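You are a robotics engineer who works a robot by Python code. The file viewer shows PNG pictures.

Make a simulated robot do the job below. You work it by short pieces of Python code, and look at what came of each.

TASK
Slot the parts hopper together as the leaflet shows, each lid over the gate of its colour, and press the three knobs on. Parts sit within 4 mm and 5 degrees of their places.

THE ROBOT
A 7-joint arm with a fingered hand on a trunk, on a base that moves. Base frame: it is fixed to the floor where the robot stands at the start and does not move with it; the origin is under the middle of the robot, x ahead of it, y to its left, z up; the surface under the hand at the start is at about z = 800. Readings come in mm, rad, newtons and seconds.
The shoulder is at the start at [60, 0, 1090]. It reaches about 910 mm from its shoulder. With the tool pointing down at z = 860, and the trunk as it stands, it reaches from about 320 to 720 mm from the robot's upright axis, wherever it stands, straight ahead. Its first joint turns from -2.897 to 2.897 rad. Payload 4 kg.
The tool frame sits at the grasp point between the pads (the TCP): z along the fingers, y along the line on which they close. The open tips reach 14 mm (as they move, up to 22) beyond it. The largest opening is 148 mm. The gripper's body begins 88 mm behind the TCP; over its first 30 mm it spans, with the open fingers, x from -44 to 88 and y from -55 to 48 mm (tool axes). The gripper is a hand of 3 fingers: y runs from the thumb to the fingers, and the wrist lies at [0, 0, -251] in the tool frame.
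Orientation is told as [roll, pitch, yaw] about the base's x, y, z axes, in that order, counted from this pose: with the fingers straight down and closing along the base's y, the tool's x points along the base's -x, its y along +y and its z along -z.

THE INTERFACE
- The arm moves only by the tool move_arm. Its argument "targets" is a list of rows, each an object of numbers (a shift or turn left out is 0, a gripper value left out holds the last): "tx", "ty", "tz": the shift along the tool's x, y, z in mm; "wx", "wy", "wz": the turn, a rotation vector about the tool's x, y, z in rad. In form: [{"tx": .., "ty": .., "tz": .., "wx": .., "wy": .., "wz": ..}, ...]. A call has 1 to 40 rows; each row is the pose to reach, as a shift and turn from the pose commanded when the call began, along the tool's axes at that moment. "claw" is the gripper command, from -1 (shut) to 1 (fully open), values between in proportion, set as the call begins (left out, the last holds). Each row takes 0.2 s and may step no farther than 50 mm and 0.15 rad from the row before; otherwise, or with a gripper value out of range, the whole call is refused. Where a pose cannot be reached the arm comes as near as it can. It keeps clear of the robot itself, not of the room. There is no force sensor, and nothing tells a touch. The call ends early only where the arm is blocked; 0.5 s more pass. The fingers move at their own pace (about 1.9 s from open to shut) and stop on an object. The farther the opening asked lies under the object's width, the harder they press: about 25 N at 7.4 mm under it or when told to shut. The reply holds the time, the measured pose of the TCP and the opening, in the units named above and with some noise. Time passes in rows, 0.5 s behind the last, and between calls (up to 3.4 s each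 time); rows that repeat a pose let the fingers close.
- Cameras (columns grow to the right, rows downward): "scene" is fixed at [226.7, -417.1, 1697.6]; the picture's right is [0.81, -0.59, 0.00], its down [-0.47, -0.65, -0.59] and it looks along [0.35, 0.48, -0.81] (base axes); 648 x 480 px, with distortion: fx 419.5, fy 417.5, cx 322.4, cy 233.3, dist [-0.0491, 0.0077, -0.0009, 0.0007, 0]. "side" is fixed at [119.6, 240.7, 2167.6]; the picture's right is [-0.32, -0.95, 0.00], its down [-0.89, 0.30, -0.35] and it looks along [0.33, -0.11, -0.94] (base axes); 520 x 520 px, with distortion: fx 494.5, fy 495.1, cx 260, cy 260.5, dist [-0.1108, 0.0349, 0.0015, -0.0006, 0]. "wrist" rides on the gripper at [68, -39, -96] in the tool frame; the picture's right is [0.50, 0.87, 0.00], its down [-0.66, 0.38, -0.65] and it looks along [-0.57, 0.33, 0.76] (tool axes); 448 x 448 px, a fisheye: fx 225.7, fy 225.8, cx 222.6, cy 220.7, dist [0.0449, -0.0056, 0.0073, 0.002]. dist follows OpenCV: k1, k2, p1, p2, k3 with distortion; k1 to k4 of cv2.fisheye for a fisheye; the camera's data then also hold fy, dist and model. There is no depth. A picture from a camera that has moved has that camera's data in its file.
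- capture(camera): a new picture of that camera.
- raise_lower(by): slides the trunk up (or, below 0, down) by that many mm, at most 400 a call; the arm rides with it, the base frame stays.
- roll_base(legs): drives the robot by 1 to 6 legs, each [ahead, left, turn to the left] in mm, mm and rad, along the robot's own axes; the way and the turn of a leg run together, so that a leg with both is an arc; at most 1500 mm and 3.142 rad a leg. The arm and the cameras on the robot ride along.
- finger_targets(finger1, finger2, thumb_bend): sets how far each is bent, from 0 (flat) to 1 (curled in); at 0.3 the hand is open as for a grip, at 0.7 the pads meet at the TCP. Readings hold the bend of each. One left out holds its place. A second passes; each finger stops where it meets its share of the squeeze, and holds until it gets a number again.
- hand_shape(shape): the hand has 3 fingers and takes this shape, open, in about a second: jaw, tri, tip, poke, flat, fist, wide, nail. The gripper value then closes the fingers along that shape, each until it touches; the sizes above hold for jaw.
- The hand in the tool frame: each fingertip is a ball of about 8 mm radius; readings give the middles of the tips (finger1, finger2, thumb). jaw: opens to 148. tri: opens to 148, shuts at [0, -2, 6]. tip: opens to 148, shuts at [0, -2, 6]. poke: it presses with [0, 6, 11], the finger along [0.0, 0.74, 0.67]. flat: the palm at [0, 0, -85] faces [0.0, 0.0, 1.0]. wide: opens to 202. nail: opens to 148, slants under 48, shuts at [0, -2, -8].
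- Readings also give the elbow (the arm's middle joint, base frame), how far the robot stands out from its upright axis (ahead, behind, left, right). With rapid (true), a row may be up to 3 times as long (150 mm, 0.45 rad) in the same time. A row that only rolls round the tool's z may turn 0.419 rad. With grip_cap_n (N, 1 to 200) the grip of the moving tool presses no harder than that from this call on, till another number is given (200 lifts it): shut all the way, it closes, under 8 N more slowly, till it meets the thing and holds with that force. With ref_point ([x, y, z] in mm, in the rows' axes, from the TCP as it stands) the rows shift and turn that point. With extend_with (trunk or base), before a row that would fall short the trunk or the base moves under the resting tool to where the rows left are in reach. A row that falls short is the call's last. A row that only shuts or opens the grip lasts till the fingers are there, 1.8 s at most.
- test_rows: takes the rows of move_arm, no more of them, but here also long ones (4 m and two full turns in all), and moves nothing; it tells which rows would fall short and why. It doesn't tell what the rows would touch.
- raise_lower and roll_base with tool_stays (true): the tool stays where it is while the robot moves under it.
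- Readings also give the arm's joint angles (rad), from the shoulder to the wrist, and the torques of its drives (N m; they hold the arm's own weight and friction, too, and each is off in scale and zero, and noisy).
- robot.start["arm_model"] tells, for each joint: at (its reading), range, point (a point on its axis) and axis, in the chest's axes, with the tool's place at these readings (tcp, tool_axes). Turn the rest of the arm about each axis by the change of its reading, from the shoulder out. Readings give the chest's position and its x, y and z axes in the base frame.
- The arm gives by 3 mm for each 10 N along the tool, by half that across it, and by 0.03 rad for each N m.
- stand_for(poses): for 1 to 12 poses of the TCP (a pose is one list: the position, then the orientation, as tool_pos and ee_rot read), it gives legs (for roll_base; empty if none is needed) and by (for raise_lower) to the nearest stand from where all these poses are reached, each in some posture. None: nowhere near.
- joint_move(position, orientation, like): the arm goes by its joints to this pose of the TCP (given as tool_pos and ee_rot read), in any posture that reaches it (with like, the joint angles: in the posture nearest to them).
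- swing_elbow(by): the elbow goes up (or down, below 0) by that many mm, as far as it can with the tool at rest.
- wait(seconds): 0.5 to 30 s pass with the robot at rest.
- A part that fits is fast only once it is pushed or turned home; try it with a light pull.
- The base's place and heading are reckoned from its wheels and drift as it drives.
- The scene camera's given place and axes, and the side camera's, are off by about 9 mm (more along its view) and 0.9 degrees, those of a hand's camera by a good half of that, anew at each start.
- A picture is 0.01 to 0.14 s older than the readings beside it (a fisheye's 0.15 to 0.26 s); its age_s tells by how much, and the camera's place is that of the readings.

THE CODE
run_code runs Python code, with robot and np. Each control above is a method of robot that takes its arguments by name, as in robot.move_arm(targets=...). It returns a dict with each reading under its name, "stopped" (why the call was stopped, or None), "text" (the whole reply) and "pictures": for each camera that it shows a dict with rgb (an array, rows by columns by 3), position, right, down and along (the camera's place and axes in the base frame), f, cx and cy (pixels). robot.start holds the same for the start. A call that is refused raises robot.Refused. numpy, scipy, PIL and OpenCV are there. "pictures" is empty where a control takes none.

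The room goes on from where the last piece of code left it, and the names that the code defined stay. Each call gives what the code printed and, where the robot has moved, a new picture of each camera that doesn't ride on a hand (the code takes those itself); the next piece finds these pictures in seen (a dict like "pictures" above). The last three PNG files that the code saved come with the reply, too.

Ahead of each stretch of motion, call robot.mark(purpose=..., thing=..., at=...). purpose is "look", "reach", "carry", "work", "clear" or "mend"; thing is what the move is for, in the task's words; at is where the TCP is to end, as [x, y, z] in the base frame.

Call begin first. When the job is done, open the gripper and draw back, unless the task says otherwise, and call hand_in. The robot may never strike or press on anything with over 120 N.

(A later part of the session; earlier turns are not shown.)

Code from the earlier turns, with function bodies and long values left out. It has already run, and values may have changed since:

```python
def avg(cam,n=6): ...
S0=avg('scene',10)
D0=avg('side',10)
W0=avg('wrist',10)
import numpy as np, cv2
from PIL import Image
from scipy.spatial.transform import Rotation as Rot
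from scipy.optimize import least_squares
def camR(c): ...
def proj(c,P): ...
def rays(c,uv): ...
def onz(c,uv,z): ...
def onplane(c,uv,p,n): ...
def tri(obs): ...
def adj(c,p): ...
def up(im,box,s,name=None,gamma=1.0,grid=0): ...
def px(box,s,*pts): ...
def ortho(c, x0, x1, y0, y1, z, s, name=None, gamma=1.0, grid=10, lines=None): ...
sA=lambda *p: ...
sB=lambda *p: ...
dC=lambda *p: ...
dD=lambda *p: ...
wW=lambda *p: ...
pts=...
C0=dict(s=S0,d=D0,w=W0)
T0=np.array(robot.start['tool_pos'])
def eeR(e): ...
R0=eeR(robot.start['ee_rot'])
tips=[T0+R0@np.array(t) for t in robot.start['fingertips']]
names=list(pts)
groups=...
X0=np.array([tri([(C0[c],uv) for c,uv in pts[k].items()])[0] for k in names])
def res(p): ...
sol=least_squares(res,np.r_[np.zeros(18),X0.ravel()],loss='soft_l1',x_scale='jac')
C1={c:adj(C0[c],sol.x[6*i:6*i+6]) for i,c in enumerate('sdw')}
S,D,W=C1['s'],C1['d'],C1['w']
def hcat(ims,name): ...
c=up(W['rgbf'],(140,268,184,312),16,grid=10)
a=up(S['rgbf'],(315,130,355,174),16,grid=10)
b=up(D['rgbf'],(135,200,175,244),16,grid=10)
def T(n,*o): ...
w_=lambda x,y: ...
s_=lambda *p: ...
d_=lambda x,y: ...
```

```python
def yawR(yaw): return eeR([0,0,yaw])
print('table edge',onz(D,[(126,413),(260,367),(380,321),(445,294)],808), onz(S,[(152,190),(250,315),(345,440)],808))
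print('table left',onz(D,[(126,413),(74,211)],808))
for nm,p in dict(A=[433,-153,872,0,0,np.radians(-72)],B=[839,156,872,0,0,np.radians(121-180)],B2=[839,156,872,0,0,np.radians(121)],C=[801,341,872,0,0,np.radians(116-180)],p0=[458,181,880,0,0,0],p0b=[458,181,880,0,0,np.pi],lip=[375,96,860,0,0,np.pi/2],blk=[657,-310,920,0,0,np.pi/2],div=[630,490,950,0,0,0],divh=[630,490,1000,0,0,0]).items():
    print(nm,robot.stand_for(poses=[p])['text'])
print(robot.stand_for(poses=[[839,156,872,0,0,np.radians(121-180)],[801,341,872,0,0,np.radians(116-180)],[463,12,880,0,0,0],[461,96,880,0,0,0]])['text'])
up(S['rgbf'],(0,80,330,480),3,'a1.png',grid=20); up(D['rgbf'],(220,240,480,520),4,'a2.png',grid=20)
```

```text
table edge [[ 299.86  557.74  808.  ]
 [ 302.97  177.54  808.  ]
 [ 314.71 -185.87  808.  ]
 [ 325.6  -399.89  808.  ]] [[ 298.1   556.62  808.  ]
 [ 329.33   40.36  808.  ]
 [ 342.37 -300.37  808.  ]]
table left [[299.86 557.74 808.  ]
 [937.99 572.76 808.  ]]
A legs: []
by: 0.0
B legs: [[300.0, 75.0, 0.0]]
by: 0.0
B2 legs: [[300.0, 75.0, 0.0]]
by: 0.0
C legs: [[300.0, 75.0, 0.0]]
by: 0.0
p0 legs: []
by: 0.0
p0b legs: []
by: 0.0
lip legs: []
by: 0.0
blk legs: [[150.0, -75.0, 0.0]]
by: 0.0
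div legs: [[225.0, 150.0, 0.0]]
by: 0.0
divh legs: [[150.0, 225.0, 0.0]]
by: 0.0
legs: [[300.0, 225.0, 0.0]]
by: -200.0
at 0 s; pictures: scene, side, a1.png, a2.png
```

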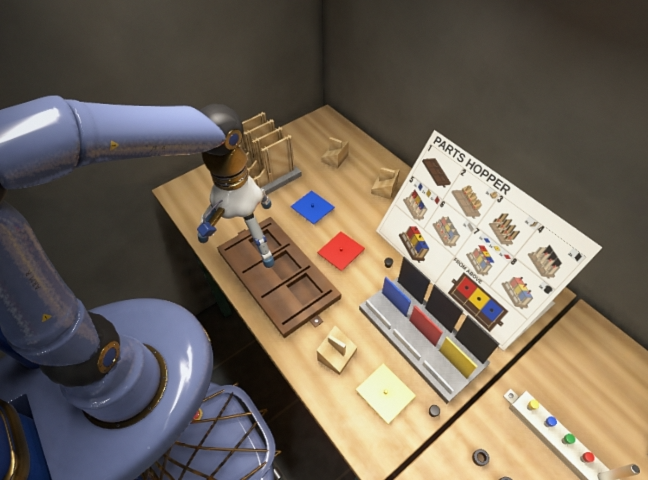

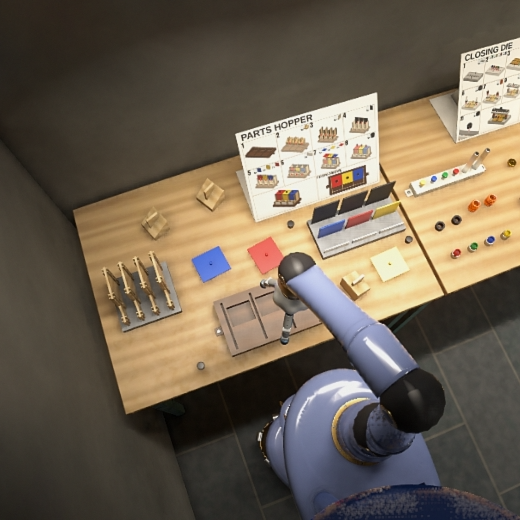

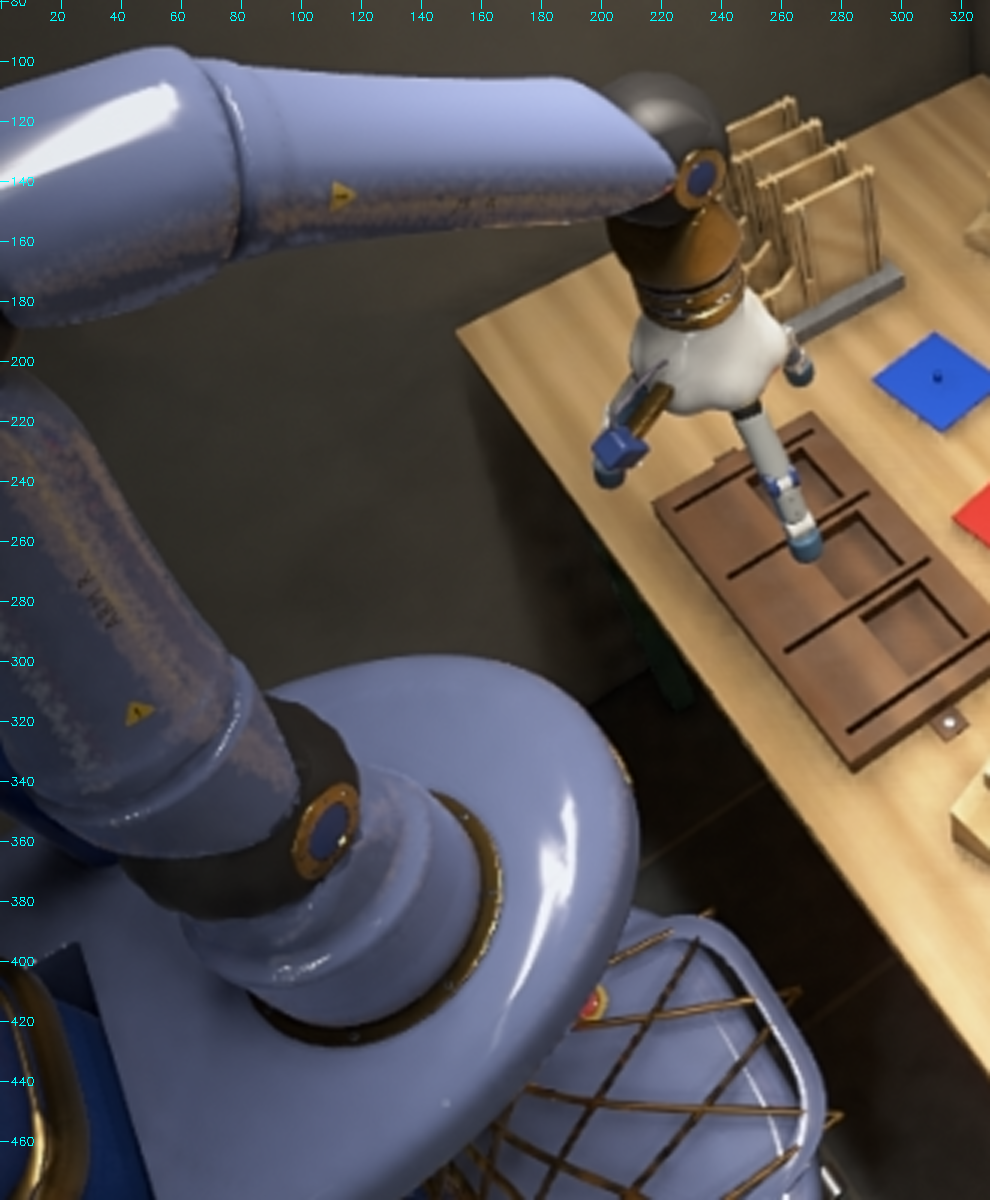

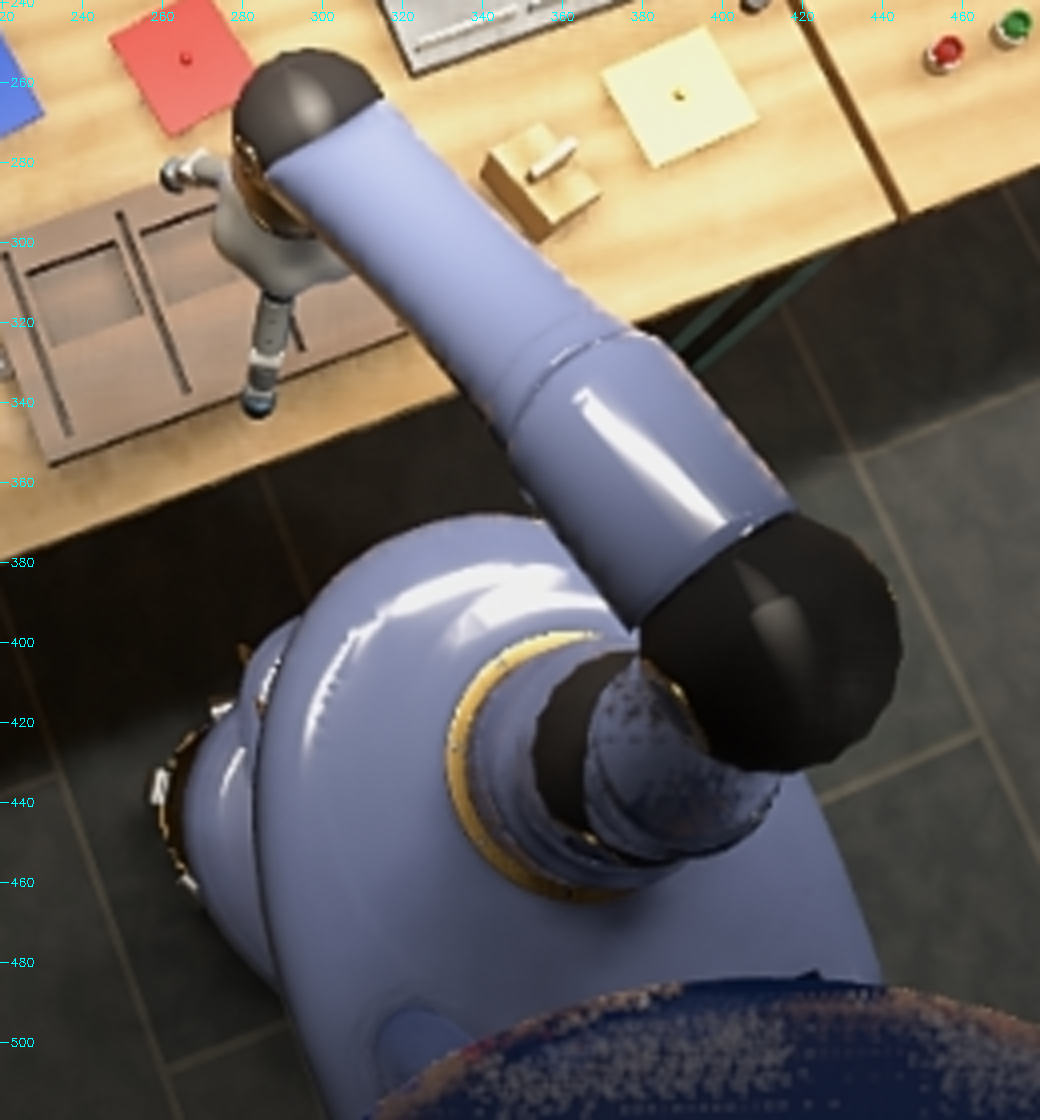

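```python
ps=[robot.capture(camera='wrist')['pictures']['wrist'] for i in range(5)]
for p in ps: print(p['position'],p['along']*1000,p['right']*1000)
print(np.abs(ps[0]['rgb'].astype(float)-ps[1]['rgb']).mean())
lib2=r'''
import pickle
def eeR(e): return Rot.from_euler('xyz',e).as_matrix()@np.diag([-1.,1,-1])
def Ree(R): return Rot.from_matrix(R@np.diag([-1.,1,-1])).as_euler('xyz')
def yR(deg): return eeR([0,0,np.radians(deg)])
def Rz(deg): return Rot.from_euler('z',deg,degrees=True).as_matrix()
def Rv(v): return Rot.from_rotvec(v).as_matrix()
def rv(R): return Rot.from_matrix(R).as_rotvec()
def claw(w): return float(np.clip(w/74.-1,-1,1))
def note(r,show=True):
    ST['r']=r; ST['p']=np.array(r['tool_pos'],float); ST['R']=eeR(r['ee_rot']); LOG.append({k:v for k,v in r.items() if k not in('pictures','text')})
    if show: print('t',r['clock'],'p',ST['p'],'rpy',np.degrees(r['ee_rot']),'w',r['grip_width'],'tips',r['fingertips'],'\n  q',r['joint angles'],'tq',r['joint torques'],'base',r['robot x, y, heading'],'chest z',r['chest position'][2],'STOP' if r['stopped'] else '',r['stopped'] or '')
    return r
def mkrows(way,p0,R0,v=40.,w=0.13,blend=30.,ease=True,nmin=1):
    # way: list of (p,R) ; returns poses along a corner-rounded path
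    P=[np.array(p0,float)]+[np.array(a[0],float) for a in way]; Rs=[R0]+[a[1] for a in way]
    fine=[];fr=[]
    for i in range(len(P)-1):
        d=rv(Rs[i].T@Rs[i+1]); L=max(np.linalg.norm(P[i+1]-P[i])/v,np.linalg.norm(d)/w,1e-3); n=max(2,int(L*40))
        for t in np.arange(n)/n: fine.append(P[i]+t*(P[i+1]-P[i])); fr.append(Rs[i]@Rv(d*t))
    fine.append(P[-1]); fr.append(Rs[-1]); fine=np.array(fine); N=len(fine)-1
    k=int(blend/v*40) if len(way)>1 else 0
    n=max(nmin,int(np.ceil(N/40.+(2 if ease and N>60 else 0))))
    u=np.arange(1,n+1)/n
    if ease and n>=4:
        a=min(2./n,.5); vm=1/(1-a)
        u=np.where(u<a,vm*u*u/(2*a),np.where(u>1-a,1-vm*(1-u)**2/(2*a),vm*(u-a/2)))
    out=[]
    for t in u:
        j=int(round(t*N)); kk=min(k,j,N-j)
        out.append((fine[j-kk:j+kk+1].mean(0),fr[j]))
    return out
def torows(poses,p0,R0):
    rows=[]
    for p,R in poses:
        t=R0.T@(p-p0); w=rv(R0.T@R)
        rows.append(dict(tx=float(t[0]),ty=float(t[1]),tz=float(t[2]),wx=float(w[0]),wy=float(w[1]),wz=float(w[2])))
    return rows
def go(way,w=None,v=42.,wv=0.13,blend=30.,hold=0,test=False,cmd=False,show=True,nmin=1,**kw):
    # cmd=False: plan from the measured pose; True: from the last aim
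    p0,R0=(ST['cp'],ST['cR']) if cmd else (ST['p'],ST['R'])
    poses=mkrows(way,p0,R0,v,wv,blend,nmin=nmin); poses+= [poses[-1]]*hold
    rows=torows(poses,p0,R0)
    if test: print(len(rows),robot.test_rows(targets=rows)['text']); return
    if w is not None: kw['claw']=claw(w)
    r=robot.move_arm(targets=rows,**kw); ST['cp'],ST['cR']=poses[-1]
    return note(r,show)
def grip(w,cap=None,hold=1):
    kw={} if cap is None else dict(grip_cap_n=cap)
    return note(robot.move_arm(targets=[{}]*hold,claw=claw(w),**kw))
def shot(cam,n=5):
    ps=[robot.capture(camera=cam)['pictures'][cam] for i in range(n)]
    q=dict(ps[-1]); q['rgbf']=np.mean([p['rgb'].astype(np.float32) for p in ps],0)
    for k in('position','right','down','along'): q[k]=np.mean([p[k] for p in ps],0)
    q['tp']=ST['p'].copy(); q['tR']=ST['R'].copy(); q['tips']=np.array(ST['r']['fingertips']); q['base']=ST['r']['robot x, y, heading']
    return q
def hcat(ims,name):
    h=max(i.shape[0] for i in ims)
    Image.fromarray(np.hstack([np.pad(i,((0,h-i.shape[0]),(0,0),(0,0))) for i in ims])).save(name)
_n=[0]
def fn():
    _n[0]+=1; return 'p%03d.png'%_n[0]
'''
open('lib2.py','w').write(lib2); exec(lib2)
ST={};LOG=[]; note(robot.start); ST['cp'],ST['cR']=ST['p'],ST['R']
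W0['tp']=ST['p'].copy(); W0['tR']=ST['R'].copy(); W0['tips']=np.array(ST['r']['fingertips'])
print('cam in tool',ST['R'].T@(W0['position']-ST['p']),ST['R'].T@camR(W0))
go([([432,-152,945],yR(-71.3))],test=True)
```

```text
[ 320.3   40.6 1138. ] [ 566.9  326.2 -756.5] [-499.7  866.2   -0.9]
[ 320.3   40.6 1138. ] [ 566.9  326.2 -756.5] [-499.7  866.2   -0.9]
[ 320.3   40.6 1138. ] [ 566.9  326.2 -756.5] [-499.7  866.2   -0.9]
[ 320.3   40.6 1138. ] [ 566.9  326.2 -756.5] [-499.7  866.2   -0.9]
[ 320.3   40.6 1138. ] [ 566.9  326.2 -756.5] [-499.7  866.2   -0.9]
4.722370588860544
t 0.0 p [ 387.9   79.2 1041. ] rpy [ 0.   -0.17  0.  ] w 148.5 tips [[71.7, 41.0, 5.8], [-70.5, 41.5, 6.2], [0.2, -82.0, 6.6]] 
  q [-0.682, 0.014, -0.45, 2.096, 0.007, 1.031, -1.342] tq [0.23, -7.17, -0.31, -6.27, -0.05, 0.05, 0.02] base [1.3, -0.7, 0.001] chest z 1090.2  
cam in tool [ 67.31 -38.6  -97.2 ] [[ 0.5  -0.66 -0.56]
 [ 0.87  0.38  0.33]
 [-0.   -0.65  0.76]]
12 every row is in reach
fingertips at the last pose, as now bent (base frame): [[448.0, -72.0, 939.0], [494.0, -207.0, 939.0], [354.0, -179.0, 939.0]]
at 0 s; pictures: scene, side
```

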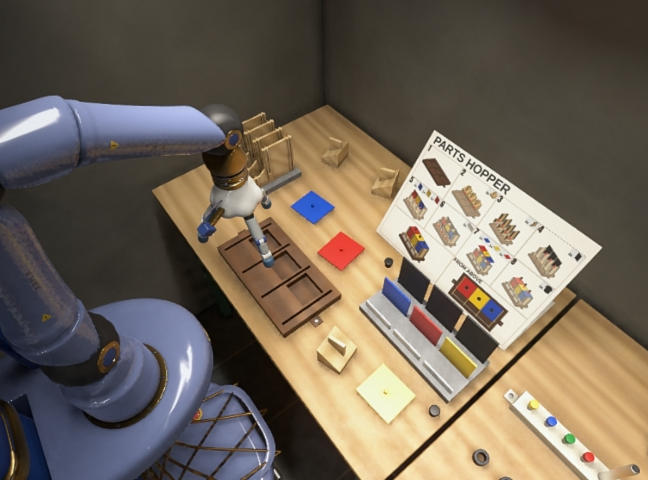

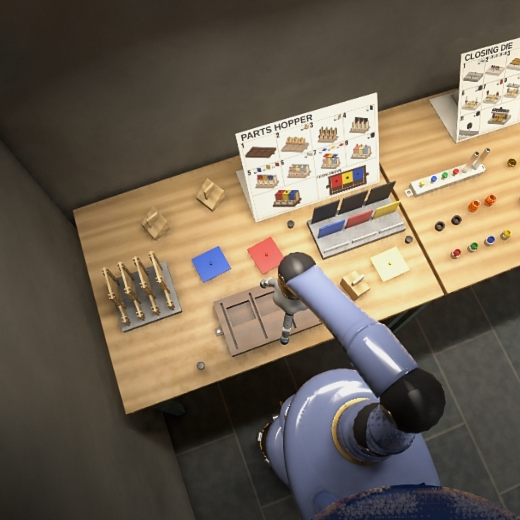

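```python
robot.mark(purpose='reach',thing='first ramp',at=[436,-152,878])
go([([436,-152,935],yR(-71.3))],w=30)
W1=shot('wrist'); S1=shot('scene'); D1=shot('side')
print('cam in tool',ST['R'].T@(W1['position']-ST['p']),ST['R'].T@camR(W1))
up(W1['rgbf'],(0,0,448,448),3,fn(),grid=20);
```

```text
t 3.0 p [ 435.4 -153.9  935.8] rpy [ -0.11  -0.17 -71.28] w 30.5 tips [[18.7, 11.0, 5.4], [-19.4, 10.4, 5.8], [0.1, -22.7, 6.5]] 
  q [-0.216, 0.456, -0.726, 2.005, 0.403, 0.826, -1.065] tq [0.32, -11.91, -2.39, -5.18, 0.01, 0.06, 0.01] base [1.3, -0.7, 0.001] chest z 1089.9  
cam in tool [ 68.9  -37.98 -96.13] [[ 0.5  -0.66 -0.57]
 [ 0.87  0.38  0.33]
 [-0.   -0.65  0.76]]
at 3 s; pictures: scene, side, p001.png
```

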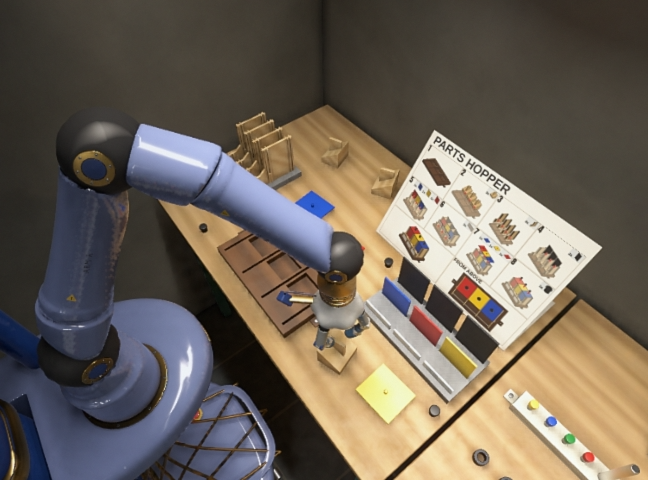

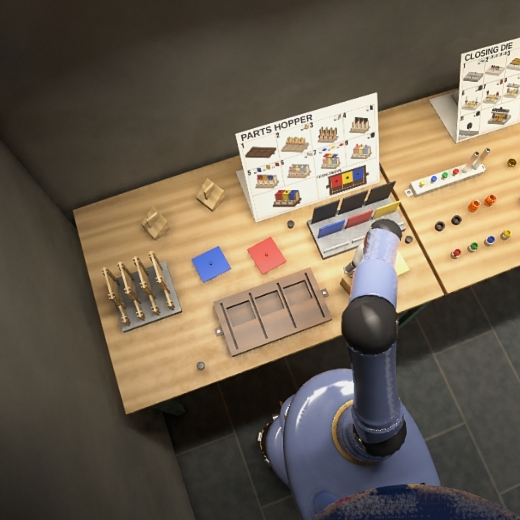

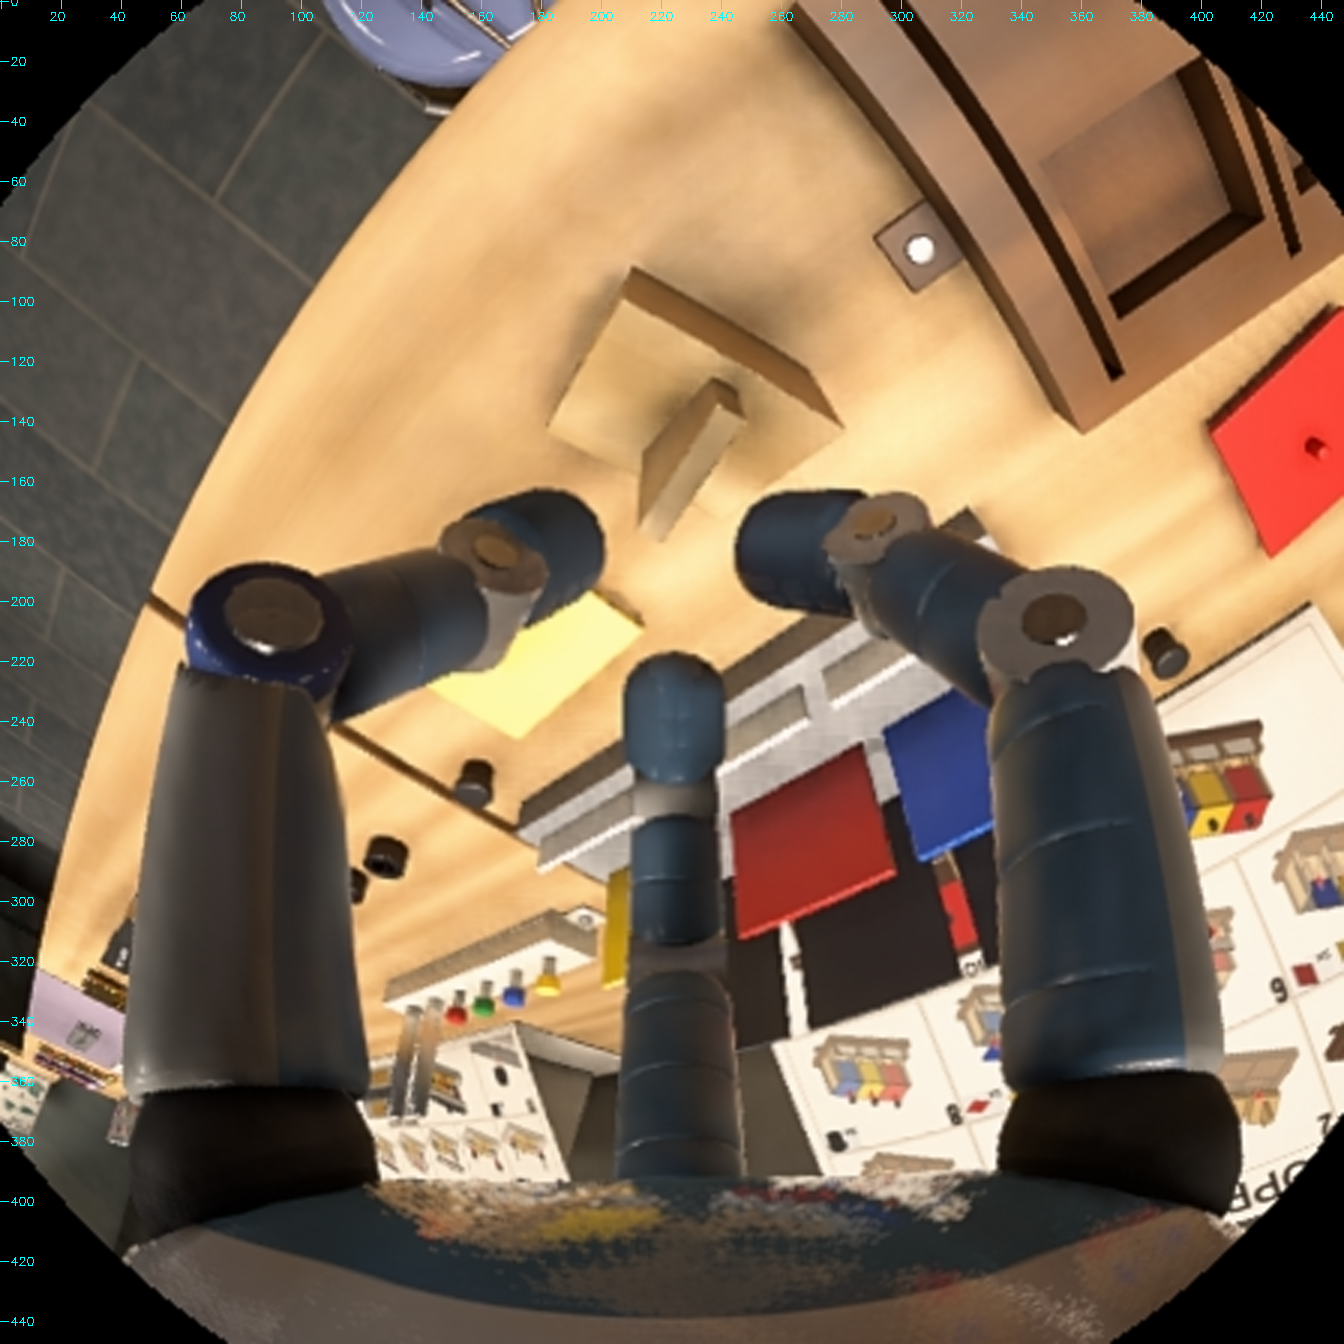

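```python
def intool(c):
    d=dict(c); R=c['tR'].T@camR(c); d['position']=c['tR'].T@(c['position']-c['tp']); d['right'],d['down'],d['along']=R.T; return d
for c,pp in((W1,[(91.3,204),(165,182.5),(88,385)]),(W0,[(45.5,201),(64,143.5),(85,385)])):
    ct=intool(c); print([onplane(ct,p,[x,0,0],[1,0,0])[0] for p,x in zip(pp,(11,9.5,0))], proj(ct,c['tips']))
print(ST['r']['bend'])
fw=r'''
# nominal camera mount (tool frame)
CT=np.array([68.,-39.,-96.])
def _cr():
    a=np.array([-np.cos(np.radians(30)),np.sin(np.radians(30)),0.]); al=a*0.6542+np.array([0,0,0.7563]); r=np.array([.5,np.sqrt(.75),0]); al/=np.linalg.norm(al)
    return np.array([r,np.cross(al,r),al]).T
CR=_cr()
def adjc(c,p):
    # offset in the camera's own axes
    R0=camR(c); d=dict(c); R=R0@Rv(p[3:6]); d['position']=c['position']+R0@p[:3]; d['right'],d['down'],d['along']=R.T; return d
def lin(im): return (np.clip(im,0,255)/255.)**GAM*255
GAM=1.0
def samp(im,uv):
    uv=uv.astype(np.float32); return cv2.remap(im,uv[...,0],uv[...,1],cv2.INTER_CUBIC,borderMode=cv2.BORDER_REPLICATE)
def find_edge(c,A,B,rng=2.,pol=0,step=2.,t0=.06,t1=.94,thr=4.,mask=None,ch=None):
    # A,B 3D ends. returns t, uv, n.  pol=+1: brighter to the right of A->B in the picture
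    A=np.array(A,float);B=np.array(B,float)
    q=proj(c,[A,(A+B)/2,B]); L=np.linalg.norm(np.diff(q,axis=0),axis=1).sum()
    m=min(1.5/max(L,1),.35); t0=max(t0,m); t1=min(t1,1-m)
    n=int(np.clip(L*(t1-t0)/step,2,40)); t=t0+(t1-t0)*(np.arange(n)+.5)/n
    uv=proj(c,A+t[:,None]*(B-A)); d=proj(c,A+(t[:,None]+1e-3)*(B-A))-uv; d/=np.linalg.norm(d,axis=1)[:,None]+1e-12
    nn=np.stack([-d[:,1],d[:,0]],1); s=np.arange(-rng-.5,rng+.501,.1)
    im=c['rgbf']; h,w=im.shape[:2]
    pr=np.mean([samp(im,uv[:,None,:]+s[None,:,None]*nn[:,None,:]+k*d[:,None,:]) for k in(-.7,0,.7)],0)
    g=pr[:,10:]-pr[:,:-10]; s2=s[5:-5]
    if ch is not None: g=g@np.array(ch,float); g=np.abs(g) if pol==0 else g*pol
    else: g=np.linalg.norm(g,axis=2)/1.73 if pol==0 else g.mean(2)*pol
    from scipy.ndimage import gaussian_filter1d
    g=gaussian_filter1d(g,2.5,axis=1,mode='nearest')
    j=g.argmax(1); ok=(j>0)&(j<len(s2)-1)&(g.max(1)>thr)&(uv[:,0]>3)&(uv[:,0]<w-4)&(uv[:,1]>3)&(uv[:,1]<h-4)
    if c['model']=='fisheye': ok&=np.hypot(uv[:,0]-c['cx'],uv[:,1]-c['cy'])<262
    if mask is not None: ok&=mask[np.clip(uv[:,1].round().astype(int),0,h-1),np.clip(uv[:,0].round().astype(int),0,w-1)]==0
    e=uv+s2[j][:,None]*nn
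    return t[ok],e[ok],nn[ok]
def draw(c,segs,box,s,name=None,obs=None,gamma=1.,col=(0,255,0),grid=10):
    im=up(c['rgbf'],box,s,gamma=gamma,grid=grid); o=np.array(box[:2])
    for A,B in segs:
        q=(proj(c,np.array(A)+np.linspace(0,1,12)[:,None]*(np.array(B)-np.array(A)))-o+.5)*s-.5
        if np.abs(q).max()<2e4: cv2.polylines(im,[np.round(q*16).astype(np.int32)],False,col,1,cv2.LINE_AA,4)
    if obs is not None:
        for u in obs: cv2.circle(im,tuple(np.round(((u-o+.5)*s-.5)*16).astype(int).tolist()),24,(255,0,255),-1,cv2.LINE_AA,4)
    if name: Image.fromarray(im).save(name)
    return im
def polymask(c,polys):
    m=np.zeros(c['rgbf'].shape[:2],np.uint8)
    for p in polys: cv2.fillPoly(m,[np.array(p,np.int32)],1)
    return m
def xf(E,p,R): return {k:(R@np.array(a,float)+p,R@np.array(b,float)+p) for k,(a,b) in E.items()}
def rect(n,u0,u1,v0,v1,z):
    return {n+'F':((u0,v0,z),(u0,v1,z)),n+'L':((u0,v1,z),(u1,v1,z)),n+'B':((u1,v1,z),(u1,v0,z)),n+'R':((u1,v0,z),(u0,v0,z))}
class Fit:
    def __init__(s): s.v={}; s.pri={}; s.items=[]; s.extra=[]
    def add(s,n,v,sig): s.v[n]=np.atleast_1d(np.array(v,float)); s.pri[n]=(s.v[n].copy(),np.broadcast_to(np.array(sig,float),s.v[n].shape).copy())
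    def see(s,camf,modf,keys,sig=.4,**kw): s.items.append(dict(camf=camf,modf=modf,keys=keys,kw=kw,sig=sig))
    def measure(s,rng):
        for it in s.items:
            c=it['camf'](s.v); E=it['modf'](s.v); o=[]
            for k in it['keys']:
                kw=dict(it['kw']); kw['rng']=min(rng,kw.get('rng',99))
                if isinstance(k,tuple): kw.update(k[1]); k=k[0]
                t,e,n=find_edge(c,*E[k],**kw)
                if len(t): o.append((k,t,e,n))
            it['o']=o
    def resid(s,v,parts=False):
        out=[]
        for it in s.items:
            if not it['o']: out.append(np.zeros(0)); continue
            c=it['camf'](v); E=it['modf'](v)
            P=np.vstack([E[k][0]+t[:,None]*(np.array(E[k][1])-E[k][0]) for k,t,e,n in it['o']])
            out.append(((proj(c,P)-np.vstack([o[2] for o in it['o']]))*np.vstack([o[3] for o in it['o']])).sum(1)/(1 if parts else it['sig']))
        return out
    def solve(s,rngs=(3,1.5,1.2),show=True):
        ks=list(s.v); sz=np.cumsum([0]+[len(s.v[k]) for k in ks]); sg=np.concatenate([s.pri[k][1] for k in ks]); m=np.concatenate([s.pri[k][0] for k in ks])
        un=lambda x:{k:(m+x*sg)[sz[i]:sz[i+1]] for i,k in enumerate(ks)}
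        def f(x):
            v=un(x); r=np.concatenate(s.resid(v)); r=np.sign(r)*np.sqrt(np.log1p(r*r/2.25)*2.25)
            return np.concatenate([r,x]+[np.atleast_1d(e(v)) for e in s.extra])
        for rg in rngs:
            s.measure(rg); x=(np.concatenate([s.v[k] for k in ks])-m)/sg
            so=least_squares(f,x,max_nfev=12,diff_step=None,x_scale='jac'); s.v=un(so.x)
        sd=np.sqrt(np.diag(np.linalg.inv(so.jac.T@so.jac)))*sg; s.sd={k:sd[sz[i]:sz[i+1]] for i,k in enumerate(ks)}
        if show:
            for k in ks:
                with np.printoptions(precision=3): print(k,s.v[k],'+-',s.sd[k])
            print('rms',[(len(r),round(float(np.median(np.abs(r))*1.48),2)) for r in s.resid(s.v,True) if len(r)])
    def rep(s,i):
        it=s.items[i]; r=s.resid(s.v,True)[i]; j=0; o=[]
        for k,t,e,n in it['o']: o.append('%s(%d) %.2f'%(k,len(t),np.median(r[j:j+len(t)]))); j+=len(t)
        print('; '.join(o))
    def pic(s,idx,box,sc,name=None,gamma=1.,alledges=False):
        segs=[];obs=[]
        for i in idx:
            it=s.items[i]; E=it['modf'](s.v); segs+=list(E.values()) if alledges else [E[k[0] if isinstance(k,tuple) else k] for k in it['keys']]; obs+=[u for o in it.get('o',[]) for u in o[2]]
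        return draw(s.items[idx[0]]['camf'](s.v),segs,box,sc,name,obs,gamma)
def baseE(d):
    L,Wd,pitch,sl,sw,pu0,pu1,pw,dep=d; E=rect('o',-L/2,L/2,-Wd/2,Wd/2,0)
    for i in range(4): v=(1.5-i)*pitch; E.update(rect('s%d'%i,-sl/2,sl/2,v-sw/2,v+sw/2,0))
    for i in range(3): v=(1-i)*pitch; E.update(rect('p%d'%i,pu0,pu1,v-pw/2,v+pw/2,0)); E.update(rect('f%d'%i,pu0,pu1,v-pw/2,v+pw/2,-dep))
    return E
def rampE(d):
    # u: low -> high, origin at the middle of the underside
    l,w,h0,h1,fl,ft,fh=d; a=l/2;b=w/2; E=rect('b',-a,a,-b,b,0); E.update(rect('fin',-fl/2,fl/2,-ft/2,ft/2,fh))
    E.update({'tF':((-a,-b,h0),(-a,b,h0)),'tL':((-a,b,h0),(a,b,h1)),'tB':((a,b,h1),(a,-b,h1)),'tR':((a,-b,h1),(-a,-b,h0))})
    for n,u,v,h in(('FL',-a,b,h0),('FR',-a,-b,h0),('BL',a,b,h1),('BR',a,-b,h1)):
        E['v'+n]=((u,v,0),(u,v,h)); uu=np.sign(u)*fl/2; vv=np.sign(v)*ft/2; E['fv'+n]=((uu,vv,(h0+h1)/2+uu*(h1-h0)/l),(uu,vv,fh))
    z=lambda u:(h0+h1)/2+u*(h1-h0)/l
    E['frL']=((-fl/2,ft/2,z(-fl/2)),(fl/2,ft/2,z(fl/2))); E['frR']=((-fl/2,-ft/2,z(-fl/2)),(fl/2,-ft/2,z(fl/2)))
    return E
'''
open('fw.py','w').write(fw); exec(fw)
for c in(W0,W1):
    Rt=camR(c)@CR.T; print('tool from camera',c['position']-Rt@CT,np.degrees(Ree(Rt)),c['tp'],np.degrees(Ree(c['tR'])))
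def own(c0,c1):
    R0=camR(c0); return np.r_[R0.T@(c1['position']-c0['position']),rv(R0.T@camR(c1))]
HE=own(W0,W); SE=own(S0,S); DE=own(D0,D); print(HE)
bd=[160.5,295,85,140,6.6,-6.5,52,68,14]; rd=[57,67,19,57,40,6,75]
EB=xf(baseE(bd),np.array([438.5,96.3,832.5]),Rz(1.65)); ER=xf(rampE(rd),np.array([433.2,-154.4,808]),Rz(108.7))
draw(adjc(W1,HE),list(EB.values())+list(ER.values()),(160,0,448,200),5,fn());
```

```text
[array([ 11.  , -56.33, -39.91]), array([  9.5 , -34.49,  -7.48]), array([  0.  , -38.09, -91.38])] [[254.45 192.98]
 [219.07 235.63]
 [183.78 190.94]]
[array([ 11.  , -70.24, -49.36]), array([  9.5 , -84.81, -14.32]), array([  0.  , -39.38, -92.64])] [[358.37 144.43]
 [223.16 285.3 ]
 [ 87.54 144.74]]
[0.62, 0.62, 0.61]
tool from camera [ 388.33   79.48 1041.98] [-0.05 -0.01 -0.02] [ 387.9   79.2 1041. ] [ 0.   -0.17  0.  ]
tool from camera [ 436.08 -152.7   935.92] [ -0.05  -0.13 -71.36] [ 435.4 -153.9  935.8] [ -0.11  -0.17 -71.28]
[-1.16  0.13 -0.32 -0.01 -0.   -0.  ]
at 3 s; pictures: p002.png
```

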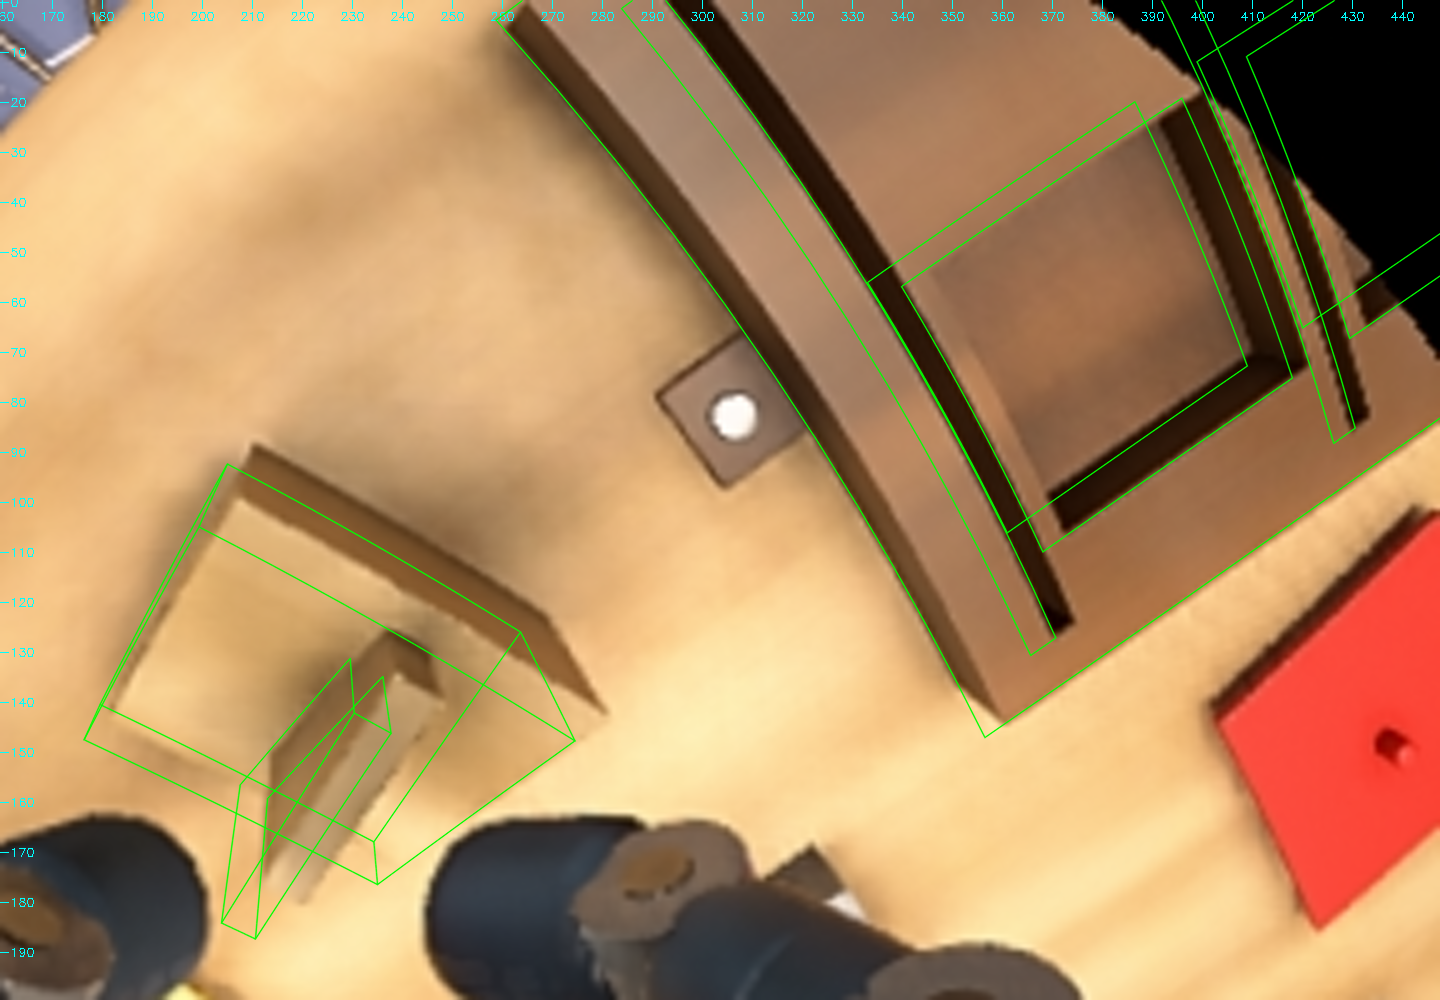

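```python
def note(r,show=True):
    ST['r']=r; c=robot.capture(camera='wrist')['pictures']['wrist']; Rt=camR(c)@CR.T
    ST['R']=Rt; ST['p']=c['position']-Rt@CT; LOG.append({k:v for k,v in r.items() if k not in('pictures','text')}); LOG[-1]['p']=ST['p']; LOG[-1]['R']=Rt
    if show: print('t',r['clock'],'p',ST['p'],'rpy',np.degrees(Ree(Rt)),'(read',r['tool_pos'],') w',r['grip_width'],'tips',r['fingertips'],'\n  q',r['joint angles'],'tq',r['joint torques'],'base',r['robot x, y, heading'],'chest z',r['chest position'][2],'STOP' if r['stopped'] else '',r['stopped'] or '')
    return r
note(ST['r'],False)
for c in(W0,W1): c['tR']=camR(c)@CR.T; c['tp']=c['position']-c['tR']@CT
w1=lambda *p:px((160,0),5,p); w1b=lambda *p:px((0,0),3,p)
s_=lambda *p:px((310,318),12,p); d_=lambda x,y:px((332,260),14,(x-648,y)); w_=lambda x,y:px((20,42),9,(x-1292,y))
pts['base_BR']['w1']=w1(1004,724); pts['slot3_B']['w1']=w1(1066,626); pts['slot2_B']['w1']=w1(1360,421); pts['screwR']['w1']=w1(734,416)
pts['red_FR']['w1']=w1(1216,720); pts['red_BR']['w1']=w1(1318,930); pts['knobM']['w1']=w1b(1170,657); pts['knobR']['w1']=w1b(472,794); pts['yel_BR']['w1']=w1b(518,738); pts['yel_BL']['w1']=w1b(643,630); pts['leaf_L']['w1']=w1b(1310,606)
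pts['A1']=dict(s=s_(80,396),d=d_(1017,507),w=w_(1702,108),w1=w1(235,497))
pts['A2']=dict(s=s_(303,88),d=d_(793,250),w=w_(1728,574),w1=w1(608,716))
pts['A3']=dict(s=s_(90,512),d=d_(962,580),w=w_(1903,90),w1=w1(253,442))
pts['A4']=dict(d=d_(758,333),w=w_(1910,488),w1=w1(545,612))
pts['A5']=dict(s=s_(357,655),d=d_(1190,398),w=w_(1546,111),w1=w1(108,709))
groups['a']=['A1','A2']; groups['b']=['A3','A4']
C0['w1']=W1; names=list(pts)
X0=np.array([tri([(C0[c],uv) for c,uv in pts[k].items()])[0] for k in names])
def cams(p): return dict(s=adjc(S0,p[:6]),d=adjc(D0,p[6:12]),w=adjc(W0,p[12:18]),w1=adjc(W1,p[12:18]))
def res(p):
    cs=cams(p); X=p[18:].reshape(-1,3); r=[]
    for k,x in zip(names,X):
        for c,uv in pts[k].items(): r+=list((proj(cs[c],x)[0]-uv)/0.4)
    for g,ks in groups.items():
        z=np.array([X[names.index(k),2] for k in ks]); r+=list((z-z.mean())/0.2)
    for i,(a,b) in enumerate([(6,.01),(6,.01),(3,.006)]):
        r+=list(p[6*i:6*i+3]/a)+list(p[6*i+3:6*i+6]/b)
    return np.array(r)
sol=least_squares(res,np.r_[np.zeros(18),X0.ravel()],loss='soft_l1',x_scale='jac')
print(sol.cost, sol.x[:18].reshape(3,6)*[1,1,1,57.3,57.3,57.3])
cs=cams(sol.x); SE,DE,HE=sol.x[:6],sol.x[6:12],sol.x[12:18]
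XP=dict(zip(names,sol.x[18:].reshape(-1,3)))
for k,x in XP.items():
    if 'w1' in pts[k] or k[:4] in('base','slot'): print(k,x,[np.round(proj(cs[c],x)[0]-uv,1) for c,uv in pts[k].items()])
ct=intool(cs['w1']); print(ct['position'])
th=np.linspace(0,2*np.pi,40); im=up(W1['rgbf'],(130,140,320,280),7,gamma=.6)
for t in W1['tips']:
    v=t-ct['position']; v/=np.linalg.norm(v); a=np.cross(v,[0,0,1]); a/=np.linalg.norm(a); b=np.cross(v,a)
    q=(proj(ct,t+8*(np.outer(np.cos(th),a)+np.outer(np.sin(th),b)))-[130,140]+.5)*7-.5
    cv2.polylines(im,[np.round(q).astype(np.int32)],True,(0,255,0),1,cv2.LINE_AA)
Image.fromarray(im).save(fn())
```

```text
35.199162665833796 [[-0.    1.1   9.39  0.7  -0.79  0.8 ]
 [-0.42 -0.47 -9.9   0.08 -0.2  -0.01]
 [-2.13  3.09  2.58 -0.63  0.32  0.14]]
red_BR [662.79  29.16 816.22] [array([ 0.1, -0.2]), array([ 0.1, -0.1]), array([ 0.2, -0.1]), array([-0.2, -0. ])]
red_FR [573.47  11.6  816.17] [array([ 0. , -0.1]), array([-0.4, -0.3]), array([ 0.4, -0. ])]
base_BL [519.31 250.46 831.62] [array([-0.1, -0.1]), array([-0.1, -0.2]), array([-0. , -0.3])]
base_FL [357.75 245.94 831.61] [array([-0.1,  0.1]), array([0.1, 0. ]), array([-0. ,  0.1])]
base_BR [527.8  -45.96 831.6 ] [array([-0.2, -0.4]), array([-0.4,  0.3]), array([-0.1, -0.2])]
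slot0_B [509.24 230.71 831.62] [array([ 0.1, -0.4]), array([-0.1,  0. ]), array([-0. , -0.3])]
slot0_F [369.95 226.7  831.61] [array([0. , 0.1]), array([0.1, 0.2]), array([-0. ,  0.1])]
slot1_B [511.2  145.27 831.62] [array([ 0.2, -0.3]), array([-0. ,  0.2]), array([-0. , -0.1])]
slot1_F [372.6  141.07 831.63] [array([0. , 0.5]), array([-0.1,  0.2]), array([-0. ,  0.2])]
slot2_B [513.95  60.2  831.59] [array([ 0.1, -0.1]), array([-0.3, -0.1]), array([ 0.2, -0.1])]
slot3_B [516.09 -24.87 831.63] [array([-0.1, -0.1]), array([0.1, 0. ]), array([-0.2,  0.1])]
screwR [447.62 -60.12 813.33] [array([ 0.4, -0.1]), array([-0.1,  0.2]), array([-0.1, -0.3])]
knobM [679.21 -40.26 823.66] [array([-0.3,  0.5]), array([0.2, 0.4]), array([0.3, 0.5]), array([0. , 0.8])]
knobR [ 518.87 -360.86  823.72] [array([0.1, 0.1]), array([0.3, 0. ]), array([ 0.3, -0.3])]
yel_BL [ 502.78 -226.17  816.22] [array([-0.1,  0.4]), array([-0.3, -0.6]), array([ 0. , -0.1])]
yel_BR [ 511.9  -316.64  816.19] [array([-0.1,  0. ]), array([0.1, 0.1]), array([0.1, 0.2])]
leaf_L [722.99  55.31 812.14] [array([0.4, 0.3]), array([-0.1,  0.1]), array([-0.7,  0.5]), array([ 0.2, -0.8])]
A1 [ 396.43 -134.58  863.72] [array([ 0.1, -0.5]), array([-0.1, -0.2]), array([0.1, 0. ]), array([-0.2, -0. ])]
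A2 [ 460.21 -112.89  863.74] [array([0. , 0.3]), array([ 0.2, -0.1]), array([ 0.1, -0.1]), array([0.1, 0. ])]
A3 [ 396.79 -134.63  807.39] [array([ 0.2, -0.4]), array([0.3, 0. ]), array([ 0.2, -0.2]), array([0. , 0.1])]
A4 [ 460.14 -113.02  807.39] [array([-0.2,  0.1]), array([-0. , -0.1]), array([0. , 0.1])]
A5 [ 414.56 -188.33  824.7 ] [array([-0.3, -0.1]), array([-0.1, -0.1]), array([ 0.5, -0.3]), array([-0. ,  0.8])]
[ 63.45 -38.84 -96.07]
at 3 s; pictures: p003.png
```

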